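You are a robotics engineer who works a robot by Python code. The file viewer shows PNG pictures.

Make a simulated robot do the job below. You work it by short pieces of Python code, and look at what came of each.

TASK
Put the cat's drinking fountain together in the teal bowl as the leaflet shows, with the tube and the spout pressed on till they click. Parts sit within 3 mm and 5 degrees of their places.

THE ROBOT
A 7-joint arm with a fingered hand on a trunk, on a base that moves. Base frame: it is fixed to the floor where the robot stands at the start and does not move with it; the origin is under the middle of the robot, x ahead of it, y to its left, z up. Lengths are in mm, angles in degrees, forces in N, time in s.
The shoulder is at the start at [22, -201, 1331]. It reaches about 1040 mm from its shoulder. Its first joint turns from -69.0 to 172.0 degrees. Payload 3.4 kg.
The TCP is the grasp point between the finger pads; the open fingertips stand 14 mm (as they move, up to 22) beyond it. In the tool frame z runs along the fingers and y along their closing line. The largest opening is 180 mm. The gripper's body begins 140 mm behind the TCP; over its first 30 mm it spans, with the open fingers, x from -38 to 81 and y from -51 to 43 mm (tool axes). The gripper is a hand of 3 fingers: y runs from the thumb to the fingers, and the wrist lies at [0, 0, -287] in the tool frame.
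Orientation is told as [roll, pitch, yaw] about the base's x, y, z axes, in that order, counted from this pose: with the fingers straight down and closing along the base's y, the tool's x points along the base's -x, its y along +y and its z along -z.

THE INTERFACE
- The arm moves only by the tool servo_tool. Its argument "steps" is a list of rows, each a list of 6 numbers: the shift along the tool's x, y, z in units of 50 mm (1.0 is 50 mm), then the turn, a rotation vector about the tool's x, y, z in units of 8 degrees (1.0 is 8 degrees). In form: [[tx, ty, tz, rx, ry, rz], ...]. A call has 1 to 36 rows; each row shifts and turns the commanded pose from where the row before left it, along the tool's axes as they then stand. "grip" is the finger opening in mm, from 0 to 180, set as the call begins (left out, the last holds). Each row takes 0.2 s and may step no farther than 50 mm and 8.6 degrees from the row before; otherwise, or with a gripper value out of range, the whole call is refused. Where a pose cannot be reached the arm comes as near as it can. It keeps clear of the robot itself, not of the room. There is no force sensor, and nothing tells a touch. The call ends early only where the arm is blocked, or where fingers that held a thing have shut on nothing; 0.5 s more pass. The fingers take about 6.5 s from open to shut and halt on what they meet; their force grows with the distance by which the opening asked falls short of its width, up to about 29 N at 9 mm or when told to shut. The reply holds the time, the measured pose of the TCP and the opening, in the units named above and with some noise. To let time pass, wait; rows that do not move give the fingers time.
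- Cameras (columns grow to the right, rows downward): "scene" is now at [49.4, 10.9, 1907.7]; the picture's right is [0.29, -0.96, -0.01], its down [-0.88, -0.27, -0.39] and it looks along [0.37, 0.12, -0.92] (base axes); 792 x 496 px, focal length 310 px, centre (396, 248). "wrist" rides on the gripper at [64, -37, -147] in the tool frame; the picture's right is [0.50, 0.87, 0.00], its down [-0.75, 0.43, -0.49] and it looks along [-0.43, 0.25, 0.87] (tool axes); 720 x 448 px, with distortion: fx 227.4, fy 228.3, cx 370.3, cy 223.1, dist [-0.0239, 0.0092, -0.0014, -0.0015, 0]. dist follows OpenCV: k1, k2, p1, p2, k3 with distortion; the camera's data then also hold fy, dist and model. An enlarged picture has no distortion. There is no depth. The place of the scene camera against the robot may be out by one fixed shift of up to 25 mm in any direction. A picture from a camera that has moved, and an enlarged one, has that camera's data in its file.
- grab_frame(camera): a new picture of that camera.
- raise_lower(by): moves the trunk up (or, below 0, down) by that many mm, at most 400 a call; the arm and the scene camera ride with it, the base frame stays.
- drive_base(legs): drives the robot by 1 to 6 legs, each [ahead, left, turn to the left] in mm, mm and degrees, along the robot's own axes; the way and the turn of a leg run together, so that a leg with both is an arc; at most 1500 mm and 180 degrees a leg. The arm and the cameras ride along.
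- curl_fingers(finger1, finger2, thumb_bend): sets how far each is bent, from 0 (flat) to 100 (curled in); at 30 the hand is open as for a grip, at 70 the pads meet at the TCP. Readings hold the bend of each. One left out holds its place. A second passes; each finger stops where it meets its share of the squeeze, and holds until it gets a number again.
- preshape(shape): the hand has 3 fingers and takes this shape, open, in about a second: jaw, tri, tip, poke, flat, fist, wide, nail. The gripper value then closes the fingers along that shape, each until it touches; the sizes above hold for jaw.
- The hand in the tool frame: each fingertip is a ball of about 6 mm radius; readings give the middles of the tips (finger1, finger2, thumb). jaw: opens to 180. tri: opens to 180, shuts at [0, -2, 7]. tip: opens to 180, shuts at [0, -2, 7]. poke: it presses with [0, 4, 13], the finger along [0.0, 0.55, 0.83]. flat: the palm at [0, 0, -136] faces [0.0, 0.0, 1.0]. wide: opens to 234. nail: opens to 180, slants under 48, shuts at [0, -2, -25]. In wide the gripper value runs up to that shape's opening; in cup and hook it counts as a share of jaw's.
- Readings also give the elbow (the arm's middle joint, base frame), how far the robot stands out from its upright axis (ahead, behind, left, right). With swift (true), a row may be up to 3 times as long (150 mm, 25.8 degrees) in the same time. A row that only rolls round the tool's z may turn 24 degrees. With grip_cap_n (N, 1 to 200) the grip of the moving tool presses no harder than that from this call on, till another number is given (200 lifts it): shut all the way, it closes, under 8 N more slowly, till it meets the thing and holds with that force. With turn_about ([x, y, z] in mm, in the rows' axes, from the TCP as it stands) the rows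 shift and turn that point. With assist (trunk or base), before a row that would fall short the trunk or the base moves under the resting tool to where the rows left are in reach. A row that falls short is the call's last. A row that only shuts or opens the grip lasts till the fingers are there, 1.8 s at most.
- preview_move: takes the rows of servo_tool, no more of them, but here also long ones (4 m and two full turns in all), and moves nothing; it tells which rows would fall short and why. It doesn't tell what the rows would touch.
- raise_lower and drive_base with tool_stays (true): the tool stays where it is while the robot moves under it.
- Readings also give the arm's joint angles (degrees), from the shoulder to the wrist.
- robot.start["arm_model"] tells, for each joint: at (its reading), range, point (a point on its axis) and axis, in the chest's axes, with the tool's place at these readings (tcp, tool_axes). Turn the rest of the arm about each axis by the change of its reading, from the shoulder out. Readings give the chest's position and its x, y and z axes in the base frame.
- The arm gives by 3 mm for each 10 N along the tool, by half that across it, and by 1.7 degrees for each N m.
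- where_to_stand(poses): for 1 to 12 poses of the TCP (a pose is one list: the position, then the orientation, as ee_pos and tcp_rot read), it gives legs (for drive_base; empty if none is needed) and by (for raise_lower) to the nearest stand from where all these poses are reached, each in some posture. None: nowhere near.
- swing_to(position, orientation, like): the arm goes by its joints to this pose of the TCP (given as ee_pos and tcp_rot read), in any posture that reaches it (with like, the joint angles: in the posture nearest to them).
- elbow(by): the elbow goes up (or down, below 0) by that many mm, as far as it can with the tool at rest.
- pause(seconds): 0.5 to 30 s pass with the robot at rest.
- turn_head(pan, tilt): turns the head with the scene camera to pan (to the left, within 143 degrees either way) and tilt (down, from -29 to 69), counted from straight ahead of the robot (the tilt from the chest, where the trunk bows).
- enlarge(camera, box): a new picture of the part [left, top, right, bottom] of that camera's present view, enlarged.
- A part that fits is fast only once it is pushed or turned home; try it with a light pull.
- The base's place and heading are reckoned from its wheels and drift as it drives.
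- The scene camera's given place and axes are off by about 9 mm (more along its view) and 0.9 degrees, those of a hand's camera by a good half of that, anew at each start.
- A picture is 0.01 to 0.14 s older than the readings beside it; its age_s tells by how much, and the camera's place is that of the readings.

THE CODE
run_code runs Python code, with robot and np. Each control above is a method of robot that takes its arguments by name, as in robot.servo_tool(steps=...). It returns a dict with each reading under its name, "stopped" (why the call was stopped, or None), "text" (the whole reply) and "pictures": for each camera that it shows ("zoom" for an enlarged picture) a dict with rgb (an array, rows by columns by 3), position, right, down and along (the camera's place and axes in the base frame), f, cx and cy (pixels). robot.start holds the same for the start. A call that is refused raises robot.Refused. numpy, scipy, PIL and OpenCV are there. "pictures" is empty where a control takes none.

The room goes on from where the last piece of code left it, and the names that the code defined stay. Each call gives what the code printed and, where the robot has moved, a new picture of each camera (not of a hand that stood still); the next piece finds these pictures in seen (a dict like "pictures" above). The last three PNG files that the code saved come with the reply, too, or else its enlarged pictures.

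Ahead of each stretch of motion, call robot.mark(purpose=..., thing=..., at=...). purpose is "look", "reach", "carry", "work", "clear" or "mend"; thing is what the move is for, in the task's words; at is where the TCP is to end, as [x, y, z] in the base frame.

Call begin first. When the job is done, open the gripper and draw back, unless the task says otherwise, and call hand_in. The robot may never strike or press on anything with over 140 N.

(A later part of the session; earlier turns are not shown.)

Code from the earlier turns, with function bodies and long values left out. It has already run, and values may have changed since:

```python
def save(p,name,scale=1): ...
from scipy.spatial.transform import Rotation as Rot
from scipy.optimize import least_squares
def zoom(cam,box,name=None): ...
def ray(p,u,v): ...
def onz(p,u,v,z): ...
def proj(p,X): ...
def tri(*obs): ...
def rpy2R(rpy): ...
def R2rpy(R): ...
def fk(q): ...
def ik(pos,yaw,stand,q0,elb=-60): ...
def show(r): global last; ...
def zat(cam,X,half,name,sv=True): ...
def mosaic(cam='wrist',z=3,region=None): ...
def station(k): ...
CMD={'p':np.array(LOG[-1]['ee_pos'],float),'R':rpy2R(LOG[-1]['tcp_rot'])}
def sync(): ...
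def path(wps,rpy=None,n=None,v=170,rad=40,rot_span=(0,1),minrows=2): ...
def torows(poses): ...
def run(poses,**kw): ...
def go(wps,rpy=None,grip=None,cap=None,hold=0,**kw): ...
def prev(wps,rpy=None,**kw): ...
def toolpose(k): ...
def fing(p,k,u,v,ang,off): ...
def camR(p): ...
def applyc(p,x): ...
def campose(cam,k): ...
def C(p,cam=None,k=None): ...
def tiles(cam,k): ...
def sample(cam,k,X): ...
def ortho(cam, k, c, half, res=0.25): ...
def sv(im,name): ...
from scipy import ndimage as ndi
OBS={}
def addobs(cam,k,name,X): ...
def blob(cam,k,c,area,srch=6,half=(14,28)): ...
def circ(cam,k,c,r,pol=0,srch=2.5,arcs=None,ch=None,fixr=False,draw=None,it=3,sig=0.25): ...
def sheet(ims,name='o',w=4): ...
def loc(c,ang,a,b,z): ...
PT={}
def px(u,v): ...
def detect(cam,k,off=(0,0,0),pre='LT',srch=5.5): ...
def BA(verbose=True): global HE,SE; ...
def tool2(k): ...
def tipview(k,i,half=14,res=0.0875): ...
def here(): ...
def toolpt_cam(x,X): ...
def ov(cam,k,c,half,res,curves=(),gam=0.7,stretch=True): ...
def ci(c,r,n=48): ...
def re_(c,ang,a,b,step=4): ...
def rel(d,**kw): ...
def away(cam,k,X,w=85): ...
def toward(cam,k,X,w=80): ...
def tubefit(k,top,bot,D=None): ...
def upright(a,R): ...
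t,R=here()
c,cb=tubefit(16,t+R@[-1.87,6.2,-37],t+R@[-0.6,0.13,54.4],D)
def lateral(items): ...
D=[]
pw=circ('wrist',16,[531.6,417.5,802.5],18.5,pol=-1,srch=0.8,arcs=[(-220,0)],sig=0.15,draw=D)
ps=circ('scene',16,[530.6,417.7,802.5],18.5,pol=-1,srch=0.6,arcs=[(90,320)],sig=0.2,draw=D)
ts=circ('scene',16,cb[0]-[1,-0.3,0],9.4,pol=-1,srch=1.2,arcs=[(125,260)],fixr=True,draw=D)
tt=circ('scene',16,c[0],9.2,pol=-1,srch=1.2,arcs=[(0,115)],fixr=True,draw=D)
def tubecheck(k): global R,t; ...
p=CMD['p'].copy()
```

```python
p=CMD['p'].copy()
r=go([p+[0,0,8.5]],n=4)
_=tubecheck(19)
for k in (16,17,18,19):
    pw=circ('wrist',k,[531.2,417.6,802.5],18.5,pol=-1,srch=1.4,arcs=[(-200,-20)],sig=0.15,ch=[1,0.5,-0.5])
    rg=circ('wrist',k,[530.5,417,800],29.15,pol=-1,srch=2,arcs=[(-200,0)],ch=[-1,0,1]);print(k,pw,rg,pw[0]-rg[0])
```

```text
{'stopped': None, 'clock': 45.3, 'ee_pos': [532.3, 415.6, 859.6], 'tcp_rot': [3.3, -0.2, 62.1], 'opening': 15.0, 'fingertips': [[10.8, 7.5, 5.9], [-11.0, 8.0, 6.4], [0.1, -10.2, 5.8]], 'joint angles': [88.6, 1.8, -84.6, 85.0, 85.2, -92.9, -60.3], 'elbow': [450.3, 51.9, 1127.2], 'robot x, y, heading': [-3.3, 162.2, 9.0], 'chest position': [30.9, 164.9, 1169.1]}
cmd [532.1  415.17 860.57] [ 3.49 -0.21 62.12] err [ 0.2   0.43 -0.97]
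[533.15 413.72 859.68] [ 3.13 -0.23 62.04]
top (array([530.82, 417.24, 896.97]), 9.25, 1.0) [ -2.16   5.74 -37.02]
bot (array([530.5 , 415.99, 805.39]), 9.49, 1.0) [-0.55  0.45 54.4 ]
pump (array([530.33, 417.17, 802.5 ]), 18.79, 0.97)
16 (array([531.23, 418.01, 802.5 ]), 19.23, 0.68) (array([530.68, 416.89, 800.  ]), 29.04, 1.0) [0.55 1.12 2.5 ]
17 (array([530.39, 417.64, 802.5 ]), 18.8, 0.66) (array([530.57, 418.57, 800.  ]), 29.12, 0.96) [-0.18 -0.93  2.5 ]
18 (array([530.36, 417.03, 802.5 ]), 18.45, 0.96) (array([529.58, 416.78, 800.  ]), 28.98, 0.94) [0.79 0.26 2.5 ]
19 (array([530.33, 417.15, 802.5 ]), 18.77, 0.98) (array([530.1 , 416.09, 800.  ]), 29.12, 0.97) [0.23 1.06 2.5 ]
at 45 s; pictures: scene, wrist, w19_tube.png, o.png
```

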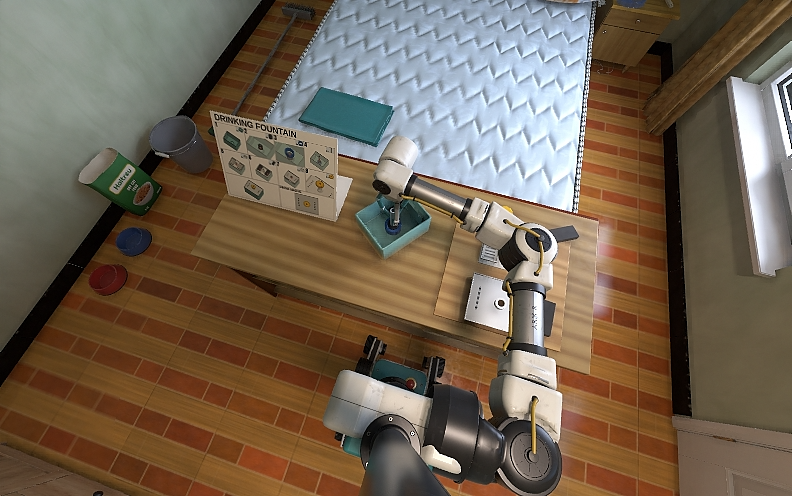

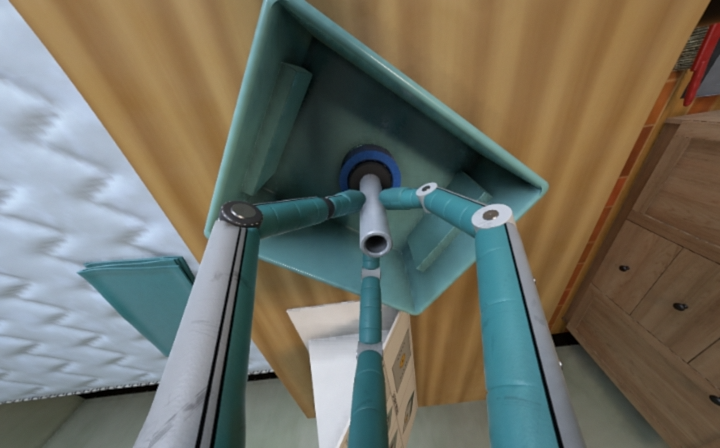

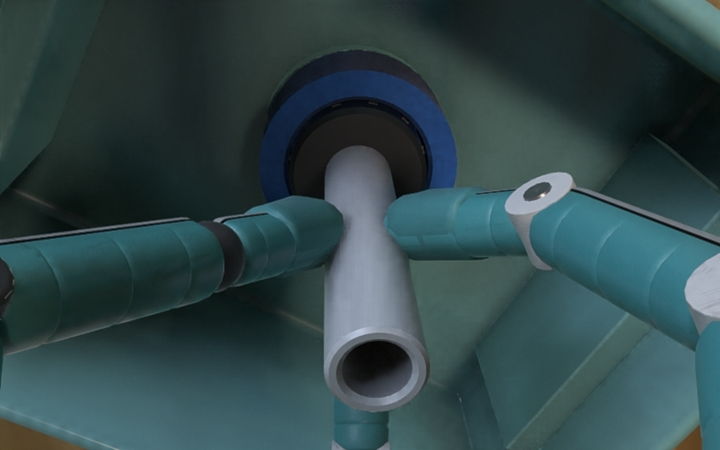

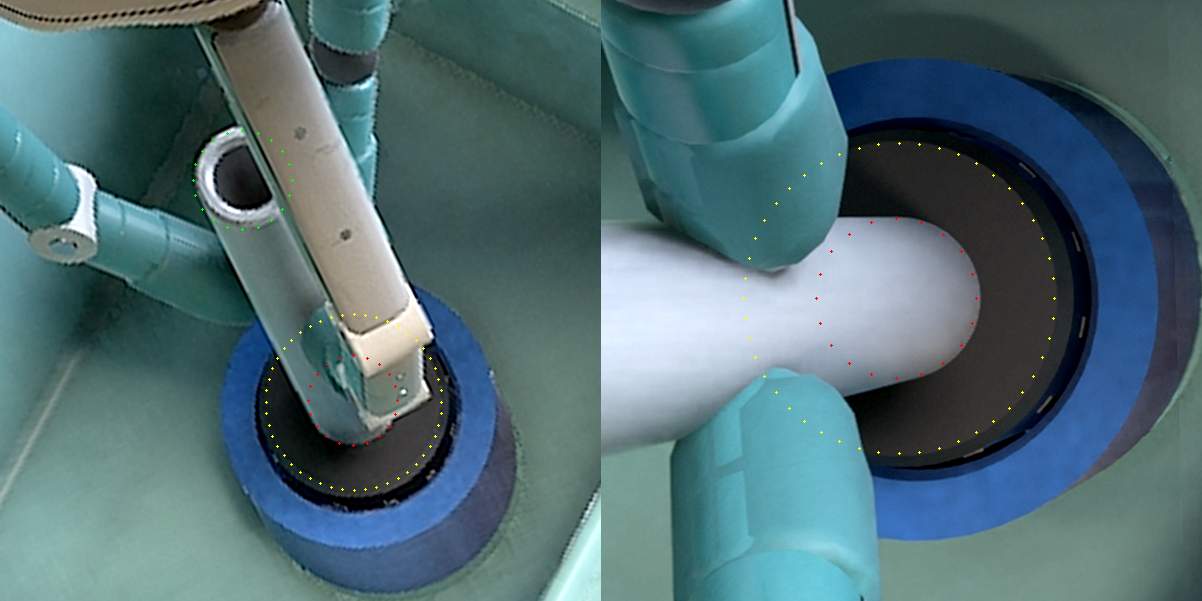

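```python
p=CMD['p'].copy()
r=go([p+[0,0,-4.2]],n=3)
robot.mark(purpose='clear',thing='tube',at=[532,415,945])
r=robot.servo_tool(steps=[[0]*6],grip=46);show(r)
station(20);t,R=here();zat('wrist',t+R@[0,0,20],55,'tube',0);zat('scene',[540,420,850],90,'tube',0);mosaic()
tc=np.array([628.5,22.75]);ta=9.5
def traycur(tc,ta,z):
    return [re_([*tc,z],ta,141,185),re_(loc(tc,ta,0,60,z+9),ta,108,51),re_(loc(tc,ta,0,-60,z+9),ta,108,51),ci([*tc,z+20],18)]
sv(np.vstack([np.hstack([ov(cam,k,[*tc,780],(95,115),0.3,traycur(tc,ta,774),gam=1.2) for cam,k in row]) for row in ([('scene',13),('wrist',1)],[('wrist',3),('wrist',13)])]),'o')
sv(np.vstack([np.hstack([ov(cam,k,c_,75,0.3) for cam,k in [('scene',13),('wrist',1),('wrist',2)]]) for c_ in ([455,-150,791],[755,-122,783])]),'o2')
```

```text
{'stopped': None, 'clock': 46.2, 'ee_pos': [533.2, 415.4, 856.4], 'tcp_rot': [3.3, -0.2, 62.1], 'opening': 15.0, 'fingertips': [[10.8, 7.5, 5.9], [-11.5, 7.2, 5.7], [0.1, -10.2, 5.8]], 'joint angles': [88.4, 1.8, -84.7, 84.9, 85.0, -92.7, -60.4], 'elbow': [454.6, 50.7, 1123.9], 'robot x, y, heading': [-3.1, 162.2, 9.0], 'chest position': [30.7, 164.9, 1169.2]}
cmd [532.1  415.17 856.37] [ 3.49 -0.21 62.12] err [1.1  0.23 0.03]
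{'stopped': None, 'clock': 47.6, 'ee_pos': [532.4, 416.0, 855.3], 'tcp_rot': [3.3, -0.2, 62.1], 'opening': 46.0, 'fingertips': [[25.0, 15.4, 7.5], [-24.2, 14.9, 7.1], [0.2, -29.0, 7.1]], 'joint angles': [88.3, 1.8, -84.7, 84.9, 84.9, -92.6, -60.4], 'elbow': [453.5, 49.3, 1126.2], 'robot x, y, heading': [-3.2, 162.1, 9.0], 'chest position': [30.9, 164.9, 1169.2]}
at 48 s; pictures: scene, wrist, o.png, o2.png
```

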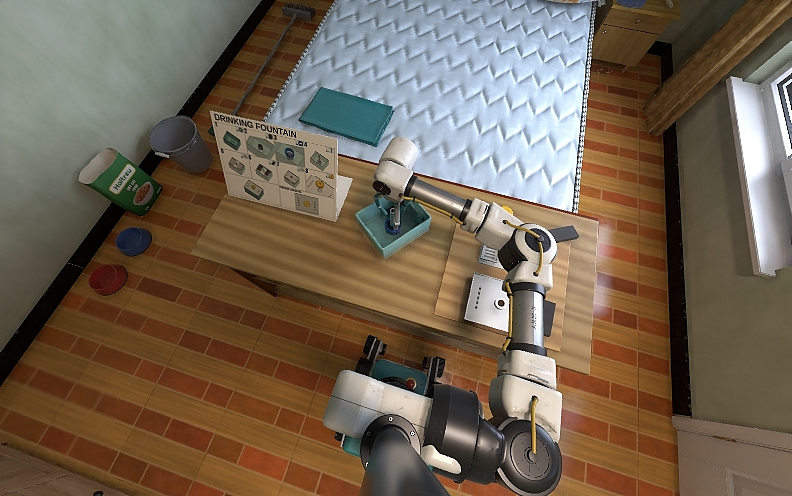

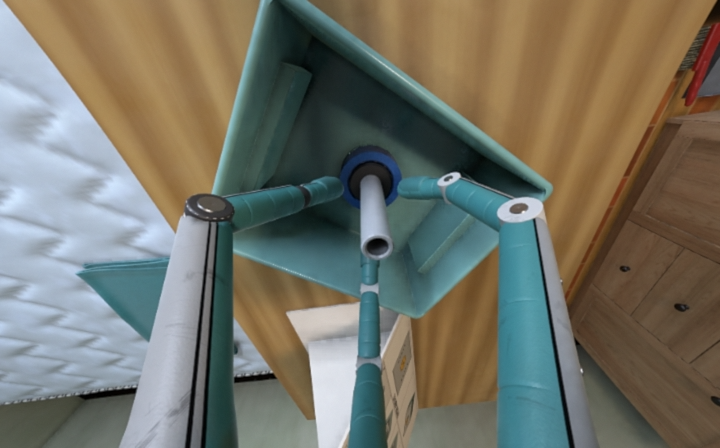

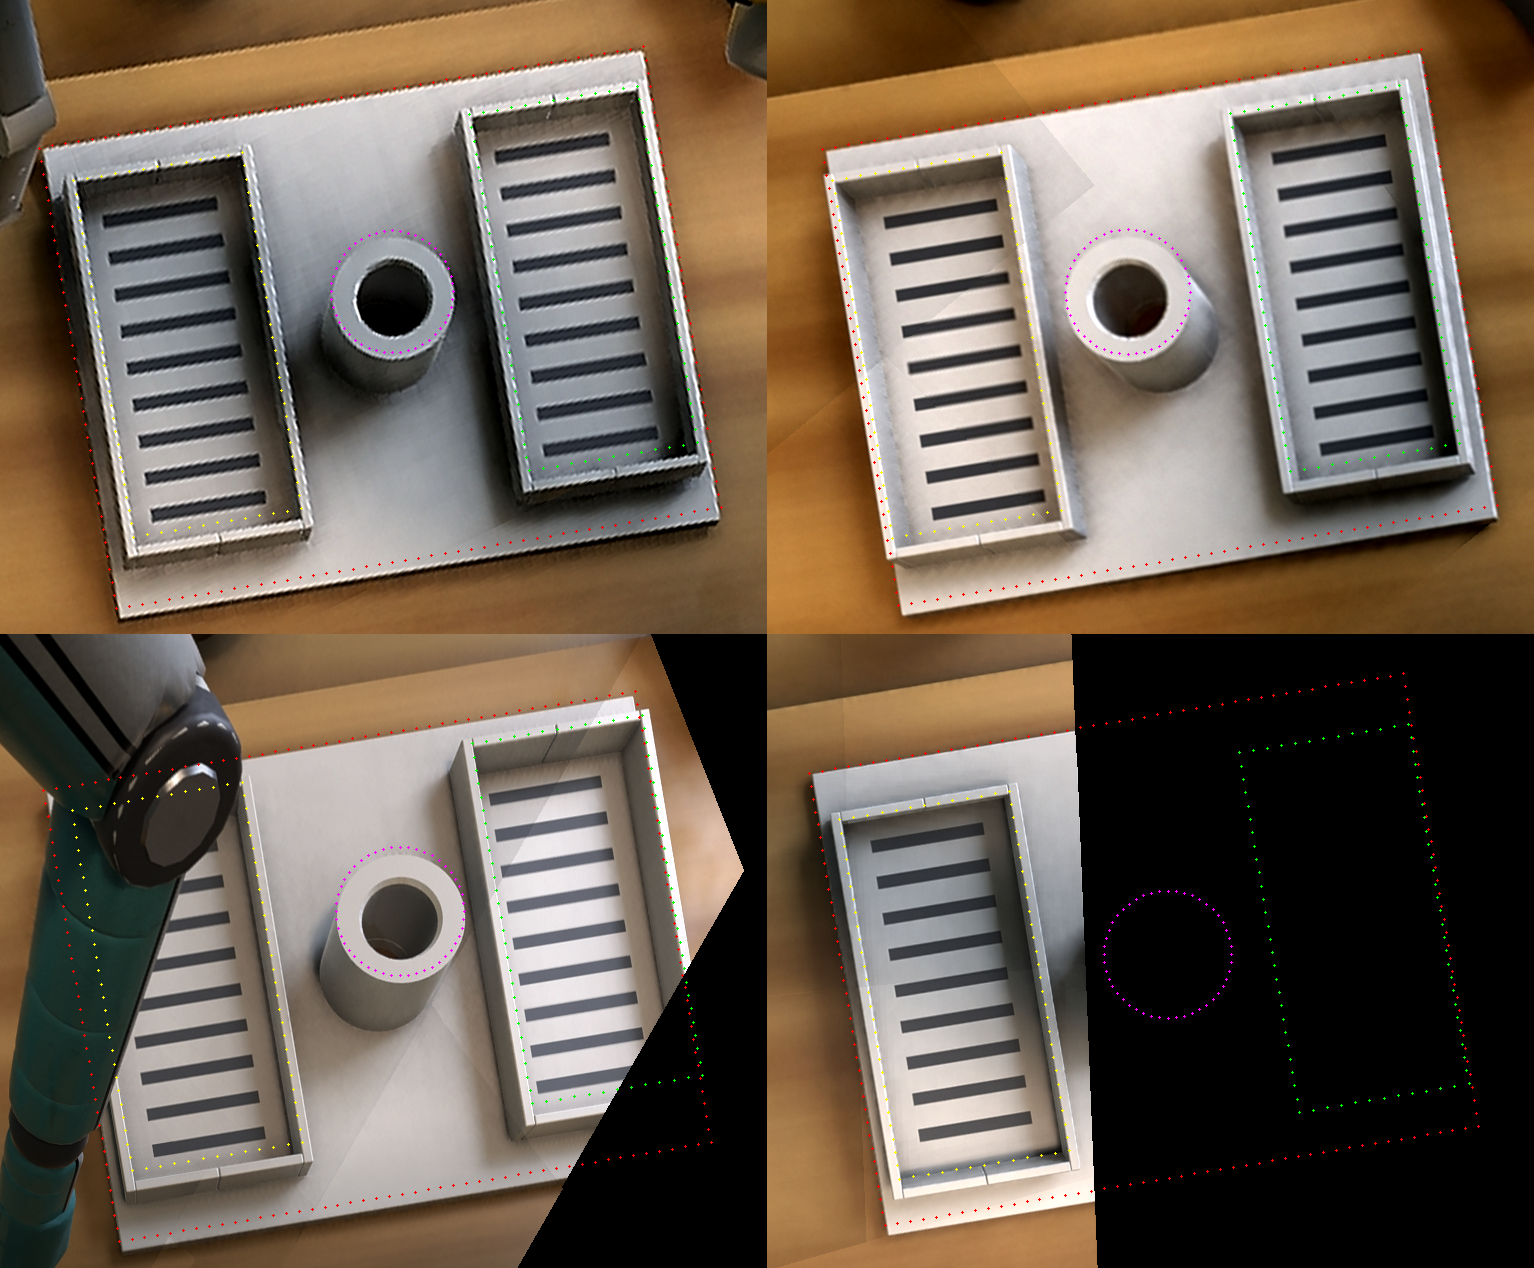

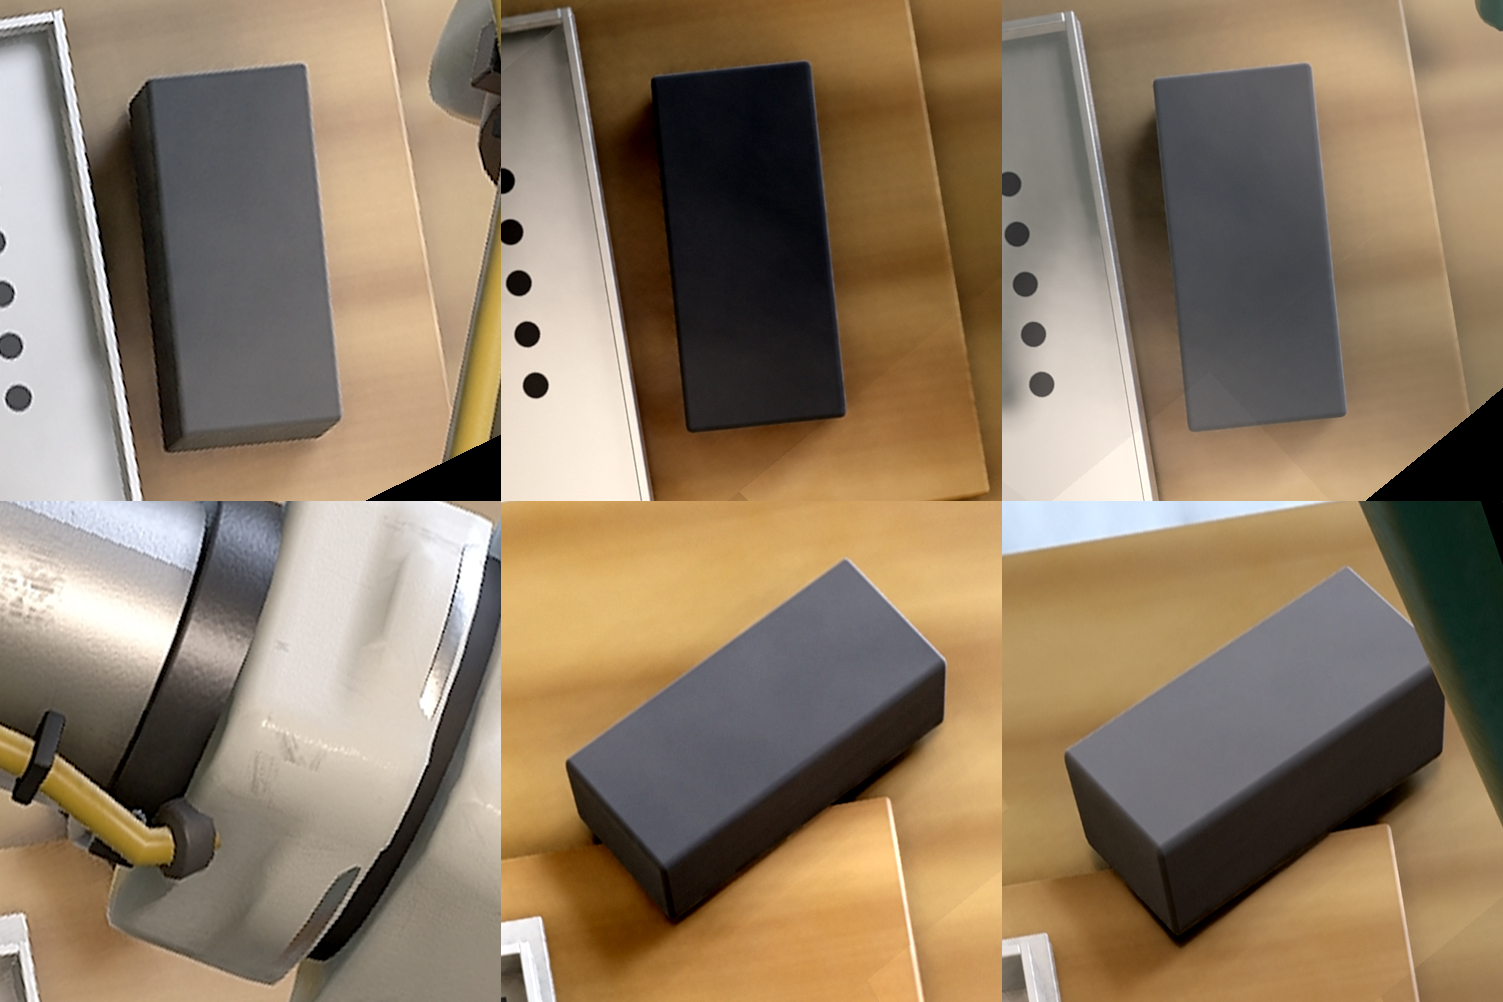

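```python
def edgerays(cam,k,A,B,srch=2,pol=0,ch=None,step=3,trim=3,sig=0.25,ref=None):
    A=np.array(A,float);B=np.array(B,float);L=np.linalg.norm(B-A);u=(B-A)/L;o,_=campose(cam,k)
    s=np.arange(trim,L-trim+1e-6,step);X=A+s[:,None]*u;m=np.cross(u,A-o);m/=np.linalg.norm(m)
    if ref is not None and m@ref<0:m=-m
    d=np.arange(-srch-1,srch+1,0.05);im=0
    for dt in (-0.8,-0.4,0,0.4,0.8): im=im+sample(cam,k,(X+dt*u)[:,None,:]+d[None,:,None]*m).astype(float)/5
    G=ndi.gaussian_filter1d(im,sig/0.05,axis=1,order=1)
    g=np.linalg.norm(G,axis=2) if pol==0 else pol*(G@np.array(ch or [1,1,1.]))
    g[:,np.abs(d)>srch]=-1e9;j=g.argmax(1);ok=(np.abs(d[j])<srch-0.06)&(im.sum(2).min(1)>0)
    D=(X+d[j][:,None]*m-o)[ok];return o,D/np.linalg.norm(D,axis=1,keepdims=True)
def linefit(model,x0,uses,srchs=(2.5,1.2,0.7),prior=None,verbose=True,sig=0.25):
    # model(x)->{name:(A,B,outward)} ; uses: (cam,k,name,pol,ch)
    x=np.array(x0,float)
    for srch in srchs:
        M=model(x);data=[]
        for us in uses:
            cam,k,nm=us[:3];pol=us[3] if len(us)>3 else 0;ch=us[4] if len(us)>4 else None
            data.append((nm,)+edgerays(cam,k,M[nm][0],M[nm][1],srch,pol,ch,ref=M[nm][2],sig=sig))
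        def parts(x):
            M=model(x);out=[]
            for nm,o,Dr in data:
                A,B=M[nm][:2];m=np.cross(Dr,B-A);m/=np.linalg.norm(m,axis=1,keepdims=True);out.append(m@(A-o))
            return out
        def f(x):
            e=np.concatenate(parts(x))/0.15;e=np.sign(e)*np.sqrt(np.log1p(e*e)) if srch<2 else e/(1+e*e)**0.25
            return np.r_[e,(x-x0)/(prior if prior is not None else 20)]
        s=least_squares(f,x);x=s.x
    if verbose:print([(u[0][0]+str(u[1]),u[2],round(float(np.median(e)),2),round(float((np.abs(e)<0.3).mean()),1)) for u,e in zip(uses,parts(x)) if len(e)])
    return x
def rect(c,ang,a,b,pre='',rx=0,ry=0,dz=0,off=(0,0)):
    Rm=Rot.from_euler('z',ang,degrees=True).as_matrix()@Rot.from_euler('xy',[rx,ry],degrees=True).as_matrix()
    g=lambda sa,sb:np.array(c,float)+Rm@[off[0]+sa*a/2,off[1]+sb*b/2,dz]
    return {pre+'a+':(g(1,-1),g(1,1),Rm[:,0]),pre+'a-':(g(-1,-1),g(-1,1),-Rm[:,0]),pre+'b+':(g(-1,1),g(1,1),Rm[:,1]),pre+'b-':(g(-1,-1),g(1,-1),-Rm[:,1])}
def dots(M,step=4,names=None):
    return np.vstack([np.linspace(v[0],v[1],int(np.linalg.norm(v[0]-v[1])/step)+2) for nm,v in M.items() if names is None or any(nm.startswith(q) for q in names)])
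E4=['a+','a-','b+','b-']
xt=linefit(lambda x:rect([x[0],x[1],773.9],x[2],x[3],x[4]),[626.6,22.4,9.5,142,185],[(c_,k,e,-1,[-1,0,1.5]) for c_,k,es in [('scene',13,['a+','b-']),('scene',2,['a+']),('wrist',1,['a+']),('wrist',13,['a+','a-','b+'])] for e in es]+[('wrist',1,'a-',-1),('wrist',1,'b-',-1),('scene',2,'a-',-1),('scene',2,'b+',-1)]);print('tray',xt)
def pock(x): return {**rect([xt[0],xt[1],x[0]],xt[2],x[1],x[2],'p',off=(0,x[3])),**rect([xt[0],xt[1],x[0]],xt[2],x[1],x[2],'q',off=(0,-x[3]))}
xp=linefit(pock,[783,109,50,60],[('wrist',13,'p'+e,1) for e in E4]+[('wrist',3,'qa+',1),('wrist',3,'qb-',1),('wrist',1,'qa+',1),('wrist',1,'pa+',1),('wrist',1,'qb-',1),('wrist',1,'qa-',1),('scene',13,'qa+',1),('scene',13,'qa-',1)],srchs=(1.2,0.7));print('pocket',xp)
fb=lambda x:rect(x[:3],x[3],x[4],x[5])
xn=linefit(fb,[455.6,-149.3,790,5.6,106,47],[('wrist',k,e,1,[1,0,-0.5]) for k in (1,2) for e in ['a+','b-']]+[('wrist',k,e,1,[1,0,-0.5]) for k in (1,2) for e in ['a-']]+[('scene',13,e,1,[1,0,-0.5]) for e in ['a+','b-']]+[('wrist',k,'b+',1,[1,0,-0.5]) for k in (1,2)]);print('near filter',xn)
def bowlm(x):
    M={**rect([x[0],x[1],x[3]],x[2],x[4],x[5],'o'),**rect([x[0],x[1],x[3]],x[2],x[4]-2*x[6],x[5]-2*x[6],'i')};return M
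xb=linefit(bowlm,[531,417.5,-27.9,861,198,153,4.5],[('wrist',k,'o'+e,1,[1,-0.5,-0.5]) for k,es in [(6,['a+','a-','b+']),(7,['a+','a-','b+']),(11,['a+','a-','b+']),(3,['b+']),(13,['b+','a-'])] for e in es]+[('scene',k,'o'+e,1,[1,-0.5,-0.5]) for k in (2,13) for e in ['a+','b+']],srchs=(3,1.5,1.2));print('bowl',xb)
def ledge(z,w=10,l=100): return np.vstack([dots(rect([xb[0],xb[1],z],xb[2],w,l,off=(s*(xb[4]/2-xb[6]-w/2),0))) for s in(1,-1)])
sv(np.hstack([ov(cam,k,[531,417.5,850],135,0.33,[dots(bowlm(xb)),ledge(828),dots(rect([xb[0],xb[1],770.5],xb[2],xb[4]-9,xb[5]-9))]) for cam,k in [('scene',13),('wrist',6)]]),'o')
```

```text
[('s13', 'a+', 0.0, 1.0), ('s13', 'b-', 0.2, 0.9), ('s2', 'a+', 0.0, 1.0), ('w1', 'a+', 0.05, 1.0), ('w13', 'a+', -0.1, 1.0), ('w13', 'a-', 0.1, 1.0), ('w13', 'b+', 0.15, 0.7), ('w1', 'a-', 0.05, 1.0), ('w1', 'b-', -0.1, 1.0), ('s2', 'a-', -0.05, 1.0), ('s2', 'b+', -0.1, 1.0)]
tray [626.53  22.35   9.36 143.64 183.76]
[('w13', 'pa+', -0.1, 1.0), ('w13', 'pa-', 0.1, 1.0), ('w13', 'pb+', 0.1, 1.0), ('w13', 'pb-', -0.0, 1.0), ('w3', 'qa+', -0.0, 1.0), ('w3', 'qb-', 0.0, 1.0), ('w1', 'qa+', 0.05, 1.0), ('w1', 'pa+', 0.15, 1.0), ('w1', 'qb-', 0.36, 0.4), ('w1', 'qa-', -0.05, 1.0), ('s13', 'qa+', -0.0, 1.0), ('s13', 'qa-', 0.0, 0.9)]
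pocket [782.99 110.34  50.39  59.88]
[('w1', 'a+', -0.05, 1.0), ('w1', 'b-', -0.0, 1.0), ('w2', 'a+', 0.0, 1.0), ('w2', 'b-', 0.05, 1.0), ('w1', 'a-', 0.0, 1.0), ('w2', 'a-', -0.0, 1.0), ('s13', 'a+', 0.05, 1.0), ('s13', 'b-', -0.05, 1.0), ('w1', 'b+', 0.05, 1.0), ('w2', 'b+', -0.0, 0.6)]
near filter [ 456.23 -149.03  787.78    5.86  108.37   48.55]
[('w6', 'oa+', -0.25, 1.0), ('w6', 'oa-', -0.05, 0.9), ('w6', 'ob+', 0.7, 0.1), ('w7', 'oa+', 0.1, 1.0), ('w7', 'oa-', 0.45, 0.0), ('w7', 'ob+', 0.7, 0.1), ('w3', 'ob+', -0.03, 0.9), ('w13', 'ob+', -0.1, 0.8), ('w13', 'oa-', 0.05, 0.7), ('s2', 'oa+', -0.05, 1.0), ('s2', 'ob+', 0.0, 1.0), ('s13', 'oa+', 0.05, 1.0), ('s13', 'ob+', 0.0, 1.0)]
bowl [532.   419.15 -28.22 861.42 198.97 152.88   4.5 ]
at 48 s; pictures: o.png
```

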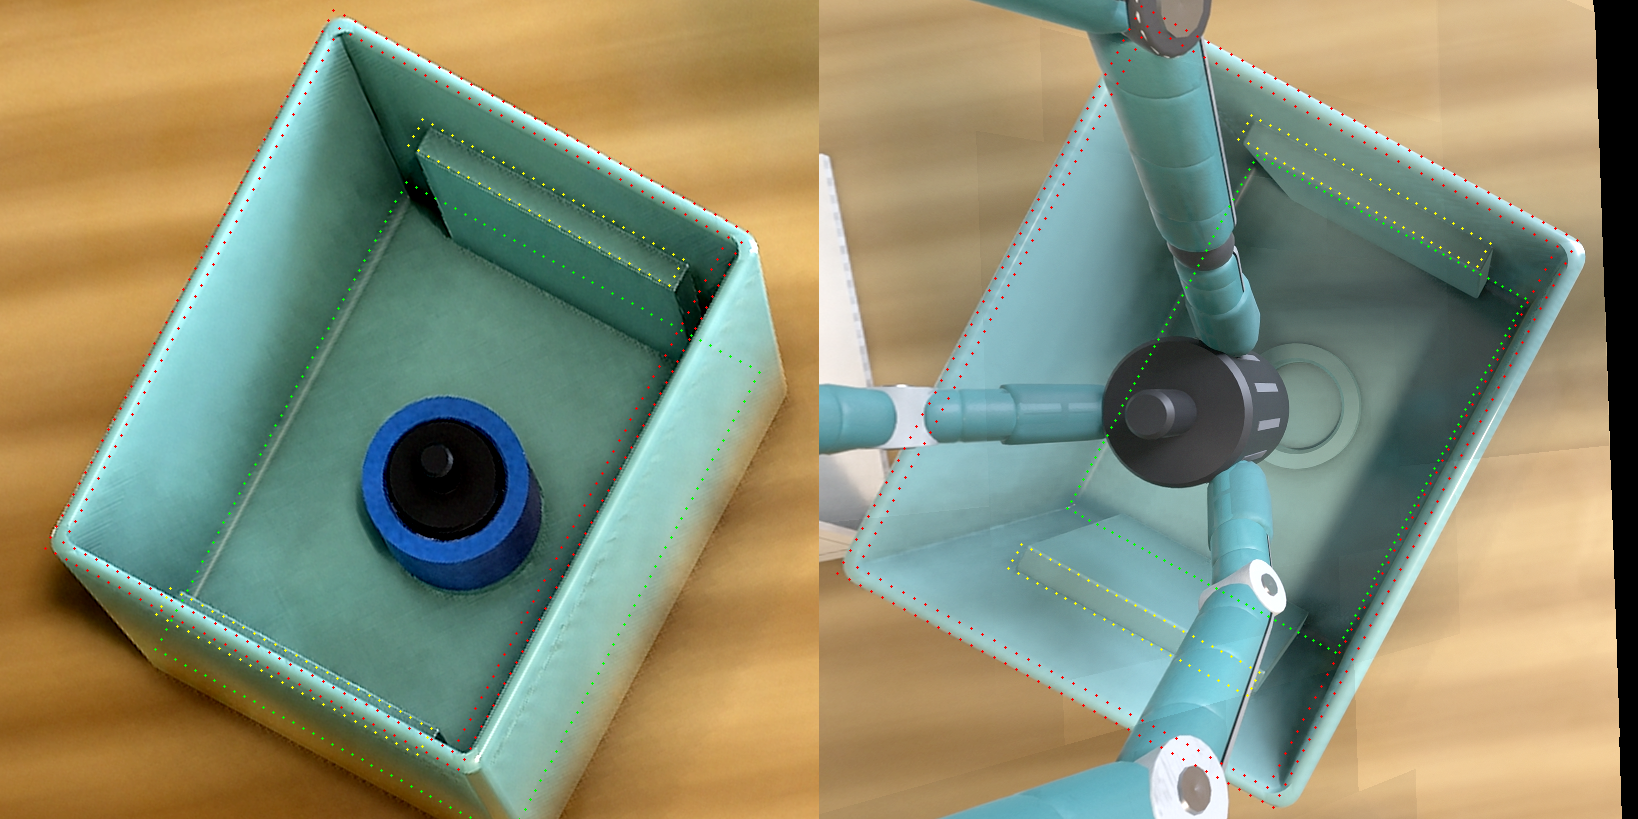

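```python
GC=np.array([-0.4,2.2,0])
tg=np.array([626.5,22.35,822])-rpy2R([0,0,39.4])@GC
p=CMD['p'].copy();wp=[[p[0]-1,p[1]+1,965],[tg[0],tg[1],940],tg]
prev(wp,39.4,rad=[35,60],rot_span=(0.12,0.85))
robot.mark(purpose='reach',thing='filter tray',at=[float(tg[0]),float(tg[1]),794])
r=go(wp,39.4,rad=[35,60],rot_span=(0.12,0.85),v=190)
t,R=here();print(t,R2rpy(R))
station(21);mosaic();zat('wrist',[626.5,22.35,790],45,'hub');zat('scene',[545,425,835],130,'bowl');zat('scene',[531,417,860],50,'tube',0);mosaic('scene',5,(330,170,600,345))
detect('wrist',21);detect('scene',21)
c=circ('wrist',21,PT['thub'],10.5,pol=1);print(c,R.T@(c[0]-t));addobs('wrist',21,'thub',c[0])
c=circ('wrist',21,c[0]+[0,0,1.3],18,pol=0,srch=1);print(c,R.T@(c[0]-t))
```

```text
every row is in reach
fingertips at the last pose, as now bent (base frame): [[598.0, 17.0, 814.0], [637.0, 48.0, 814.0], [646.0, -2.0, 814.0]]
Traceback (most recent call last):
  File "code47", line 7, in <module>
    r=go(wp,39.4,rad=[35,60],rot_span=(0.12,0.85),v=190)
  File "code13", line 40, in go
    return run(poses,**k)
  File "code13", line 30, in run
    r=robot.servo_tool(steps=torows(poses),**kw)
Refused: row 8 steps farther than a row can; nothing moved
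at 48 s; pictures: scene, wrist
```

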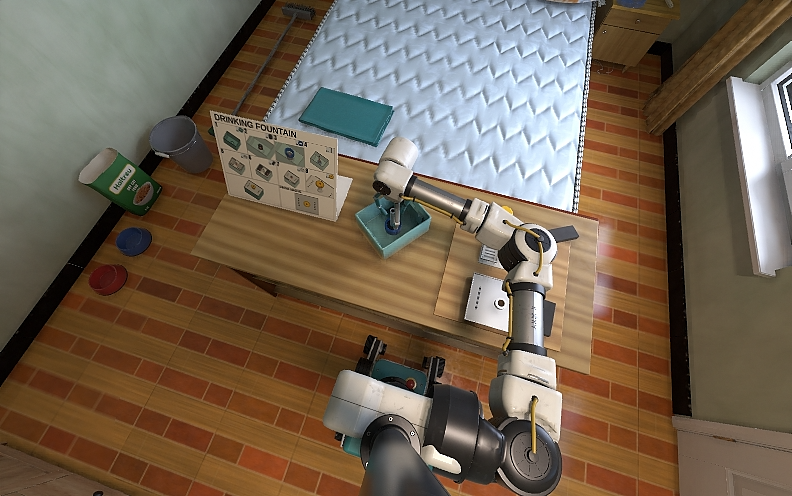

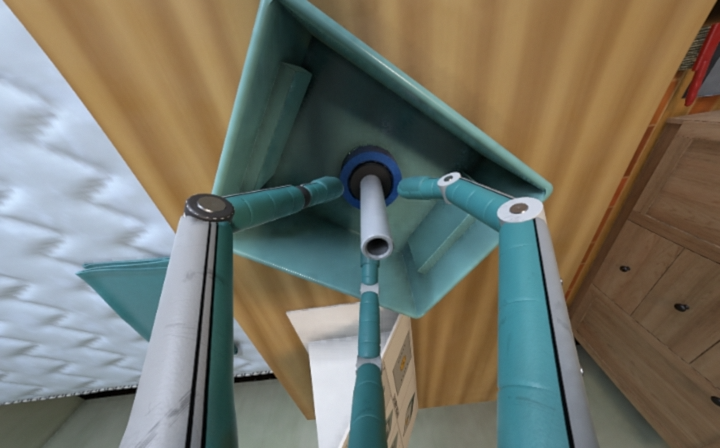

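```python
r=go(wp,39.4,rad=[35,60],rot_span=(0.12,0.85),v=170)
t,R=here();print(t,R2rpy(R))
station(21);mosaic();zat('wrist',[626.5,22.35,790],45,'hub');zat('scene',[545,425,835],130,'bowl');zat('scene',[531,417,860],50,'tube',0);mosaic('scene',5,(330,170,600,345))
detect('wrist',21);detect('scene',21)
c=circ('wrist',21,PT['thub'],10.5,pol=1);print(c,R.T@(c[0]-t));addobs('wrist',21,'thub',c[0])
c=circ('wrist',21,c[0]+[0,0,1.3],18,pol=0,srch=1);print(c,R.T@(c[0]-t))
```

```text
{'stopped': None, 'clock': 51.9, 'ee_pos': [627.2, 20.7, 821.5], 'tcp_rot': [0.1, 0.0, 39.5], 'opening': 45.1, 'fingertips': [[25.0, 15.4, 7.5], [-24.4, 14.0, 8.2], [0.2, -29.0, 7.1]], 'joint angles': [81.9, 49.6, -81.2, 106.6, 80.9, -90.9, -64.2], 'elbow': [383.0, -258.9, 1111.0], 'robot x, y, heading': [-3.2, 162.2, 9.0], 'chest position': [30.3, 161.9, 1170.5]}
cmd [627.59  20.4  822.  ] [ 0.   0.  39.4] err [-0.39  0.3  -0.5 ]
[627.12  20.35 821.4 ] [-0.04 -0.17 39.37]
wrist 21 ['T05', 'L10', 'L11', 'L12', 'L13', 'L14']
scene 21 ['L00', 'L01', 'L02', 'L03', 'L04', 'T02', 'L10', 'L11', 'L12', 'L13', 'L14', 'T15', 'T18']
(array([627.42,  22.2 , 792.77]), 11.19, 0.67) [-1.32  1.26 28.63]
(array([626.76,  22.21, 794.07]), 17.99, 0.92) [-0.82  1.68 27.33]
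at 52 s; pictures: scene, wrist, w21_hub.png, s21_bowl.png
```

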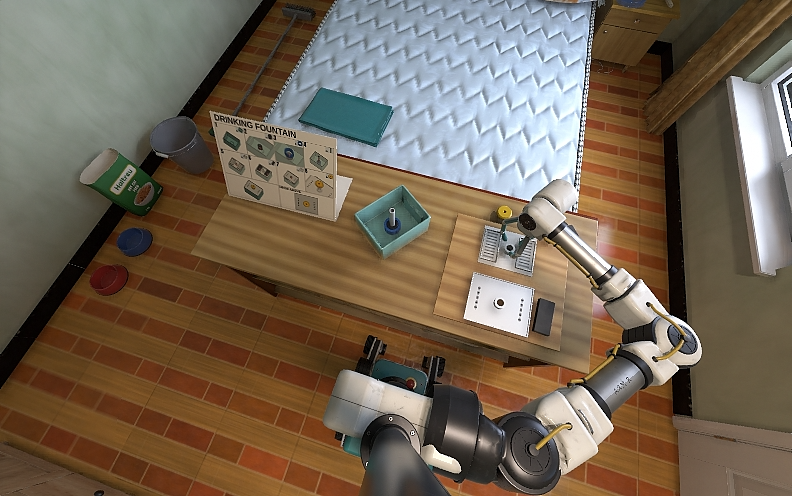

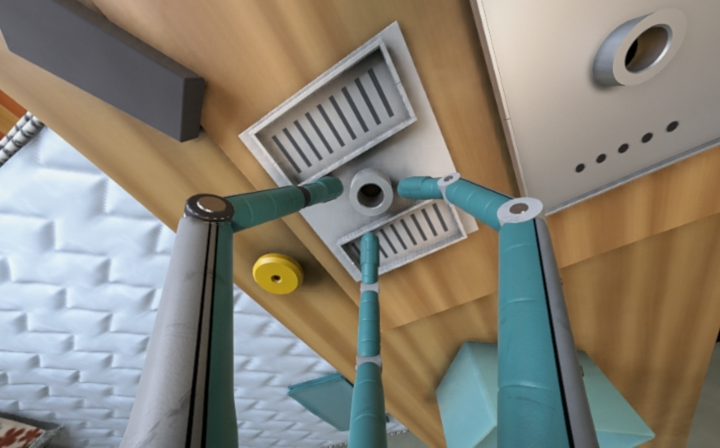

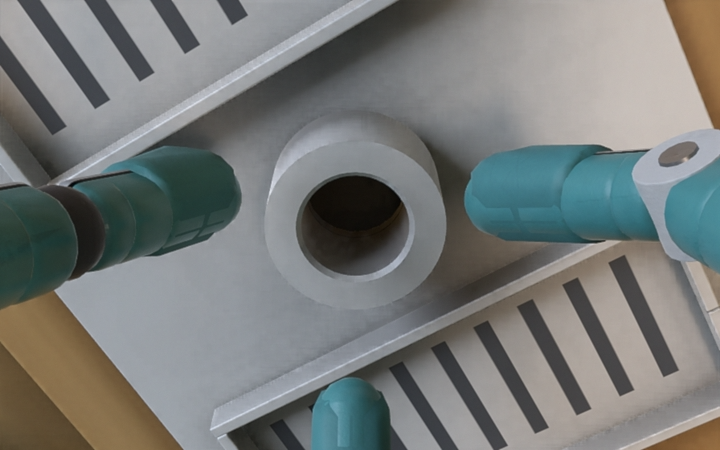

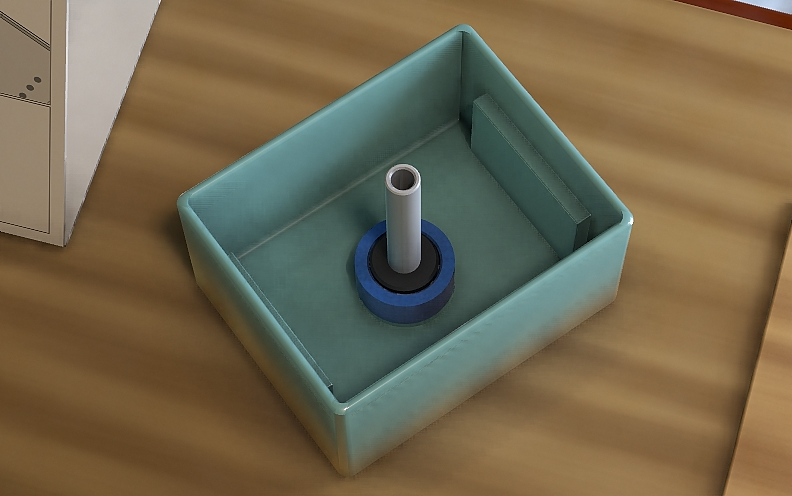

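```python
del OBS[('wrist',21,'thub')]
zat('wrist',[757.6,81,778],30,'spout',0)
p=CMD['p'].copy()
r=go([p+[0.4,-0.1,-27.5]],n=4)
r=robot.servo_tool(steps=[[0]*6],grip=0,grip_cap_n=16);show(r)
t,R=here();print(t,R2rpy(R))
station(22);mosaic();zat('wrist',[626.5,22.35,790],45,'hub')
c=circ('wrist',22,t+R@[-0.4,2.2,0],18,pol=0,srch=1.5);print(c,R.T@(c[0]-t))
def traym(x):
    kw=dict(rx=x[4],ry=x[5])
    return {**rect(x[:3],x[3],143.6,183.8,'o',**kw),**rect(x[:3],x[3],110.3,50.4,'p',dz=9.1,off=(0,59.9),**kw),**rect(x[:3],x[3],110.3,50.4,'q',dz=9.1,off=(0,-59.9),**kw)}
sv(ov('wrist',22,[626.5,22.35,780],(95,115),0.25,[dots(traym([626.5,22.35,773.9,9.36,0,0]))],gam=1),'o')
```

```text
{'stopped': None, 'clock': 53.3, 'ee_pos': [627.0, 20.9, 793.9], 'tcp_rot': [0.1, 0.0, 39.5], 'opening': 45.2, 'fingertips': [[25.0, 15.4, 7.5], [-24.4, 14.0, 8.2], [0.2, -29.0, 7.1]], 'joint angles': [79.4, 49.4, -82.1, 105.6, 78.6, -88.6, -64.7], 'elbow': [381.3, -255.1, 1101.0], 'robot x, y, heading': [-3.2, 162.2, 9.0], 'chest position': [30.2, 161.9, 1170.5]}
cmd [627.99  20.3  794.5 ] [ 0.   0.  39.4] err [-0.99  0.6  -0.6 ]
{'stopped': None, 'clock': 54.7, 'ee_pos': [627.0, 20.7, 793.4], 'tcp_rot': [0.1, 0.0, 39.5], 'opening': 31.5, 'fingertips': [[20.1, 11.1, 6.4], [-18.5, 10.6, 6.7], [-0.2, -19.5, 6.3]], 'joint angles': [79.4, 49.4, -82.1, 105.6, 78.6, -88.6, -64.7], 'elbow': [381.8, -253.6, 1098.7], 'robot x, y, heading': [-3.2, 162.1, 9.0], 'chest position': [30.4, 161.9, 1170.5]}
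[627.21  18.98 792.86] [ 0.11 -0.23 39.46]
(array([626.11,  21.25, 792.87]), 18.16, 0.93) [-0.59  2.45  0.  ]
at 55 s; pictures: scene, wrist, w22_hub.png, o.png
```

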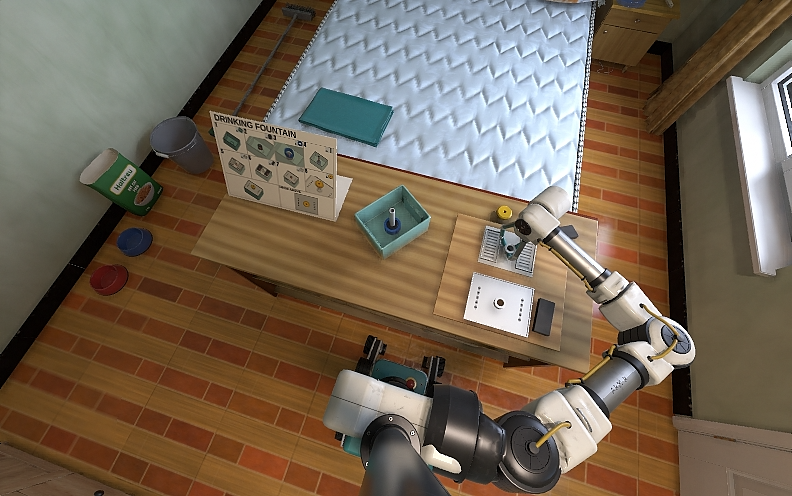

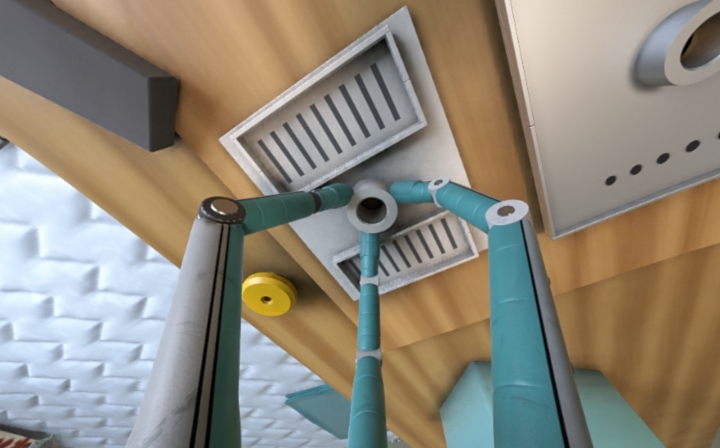

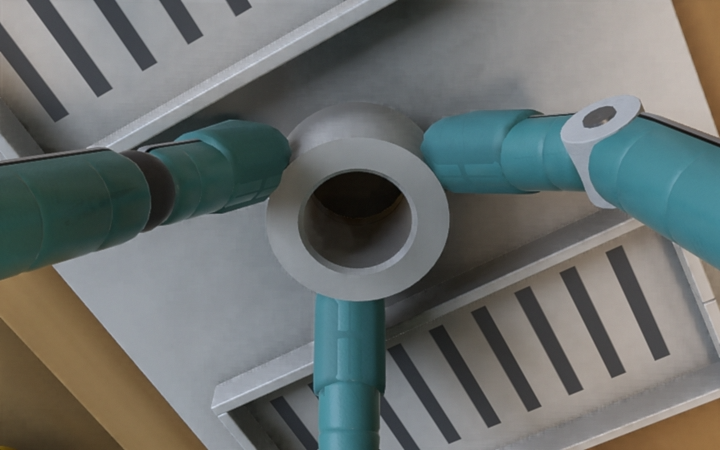

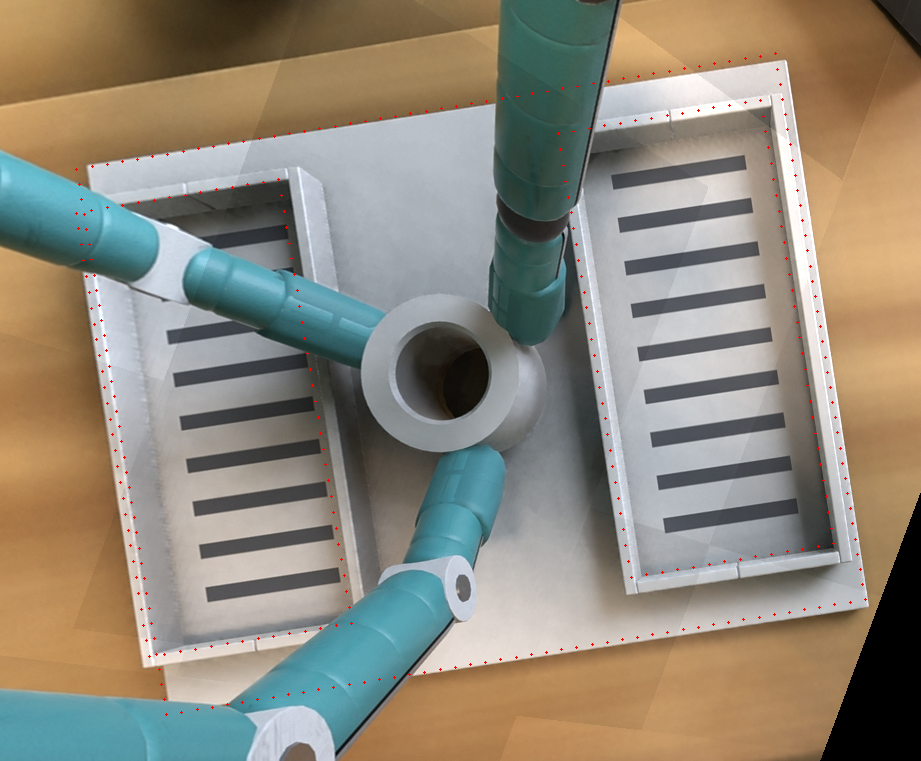

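```python
X=[530.8,417.4,897]
a=circ('scene',21,X,9.3,pol=-1,srch=2,arcs=away('scene',21,X));b=circ('scene',21,[530.8,417.4,802.5],18.5,pol=-1,srch=0.7,arcs=[(90,330)],sig=0.2);print(a,b)
a2=circ('wrist',20,X,9.4,pol=0,srch=2,arcs=away('wrist',20,X));b2=circ('wrist',20,[530.8,417.4,803.3],9.5,pol=0,srch=2,arcs=toward('wrist',20,X));print(a2,b2)
tg=np.array([530.8,417.4,932])-rpy2R([0,0,91.8])@[-0.3,2.2,0]
p=CMD['p'].copy();wp=[[p[0],p[1]+5,940],[tg[0]+4,tg[1]-20,962],tg]
prev(wp,91.8,rad=[70,20],rot_span=(0.1,0.85))
robot.mark(purpose='carry',thing='filter tray',at=[float(tg[0]),float(tg[1]),850])
r=go(wp,91.8,rad=[70,20],rot_span=(0.1,0.85),v=150)
t,R=here();print(t,R2rpy(R))
station(23);mosaic();zat('wrist',t+R@[0,0,10],40,'hub');zat('scene',[545,425,880],130,'bowl');mosaic('scene',5,(330,150,600,345));detect('scene',23)
c=circ('wrist',23,t+R@[-0.4,2.2,-1],18,pol=0,srch=1.5);print(c,R.T@(c[0]-t))
sv(ov('wrist',23,c[0]-[0,0,20],135,0.3,[dots(traym([*(c[0]-[0,0,20]),61.8,0,0]))],gam=1),'o')
```

```text
(array([530.1 , 416.96, 897.  ]), 9.15, 1.0) (array([530.3 , 417.48, 802.5 ]), 18.49, 0.81)
(array([531.15, 417.85, 897.  ]), 9.07, 0.99) (array([530.9 , 417.97, 803.3 ]), 9.49, 1.0)
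every row is in reach
fingertips at the last pose, as now bent (base frame): [[523.0, 398.0, 923.0], [522.0, 437.0, 923.0], [553.0, 418.0, 924.0]]
{'stopped': None, 'clock': 58.9, 'ee_pos': [533.6, 418.5, 930.0], 'tcp_rot': [-0.3, 0.0, 91.5], 'opening': 31.6, 'fingertips': [[18.8, 11.8, 6.9], [-18.1, 11.2, 7.0], [0.6, -18.8, 5.8]], 'joint angles': [94.4, 0.4, -81.4, 85.6, 87.8, -98.5, -87.5], 'elbow': [455.7, 59.4, 1166.9], 'robot x, y, heading': [-3.2, 162.1, 9.0], 'chest position': [30.7, 166.4, 1171.1]}
cmd [533.01 417.17 932.  ] [ 0.   0.  91.8] err [ 0.59  1.33 -2.  ]
[535.23 416.83 931.48] [-0.36 -0.15 91.51]
scene 23 ['L10', 'L11', 'L12', 'L13', 'L14']
(array([532.35, 417.23, 932.47]), 17.95, 0.91) [-0.48  2.86 -1.  ]
at 59 s; pictures: scene, wrist, w23_hub.png, s23_bowl.png, o.png
```

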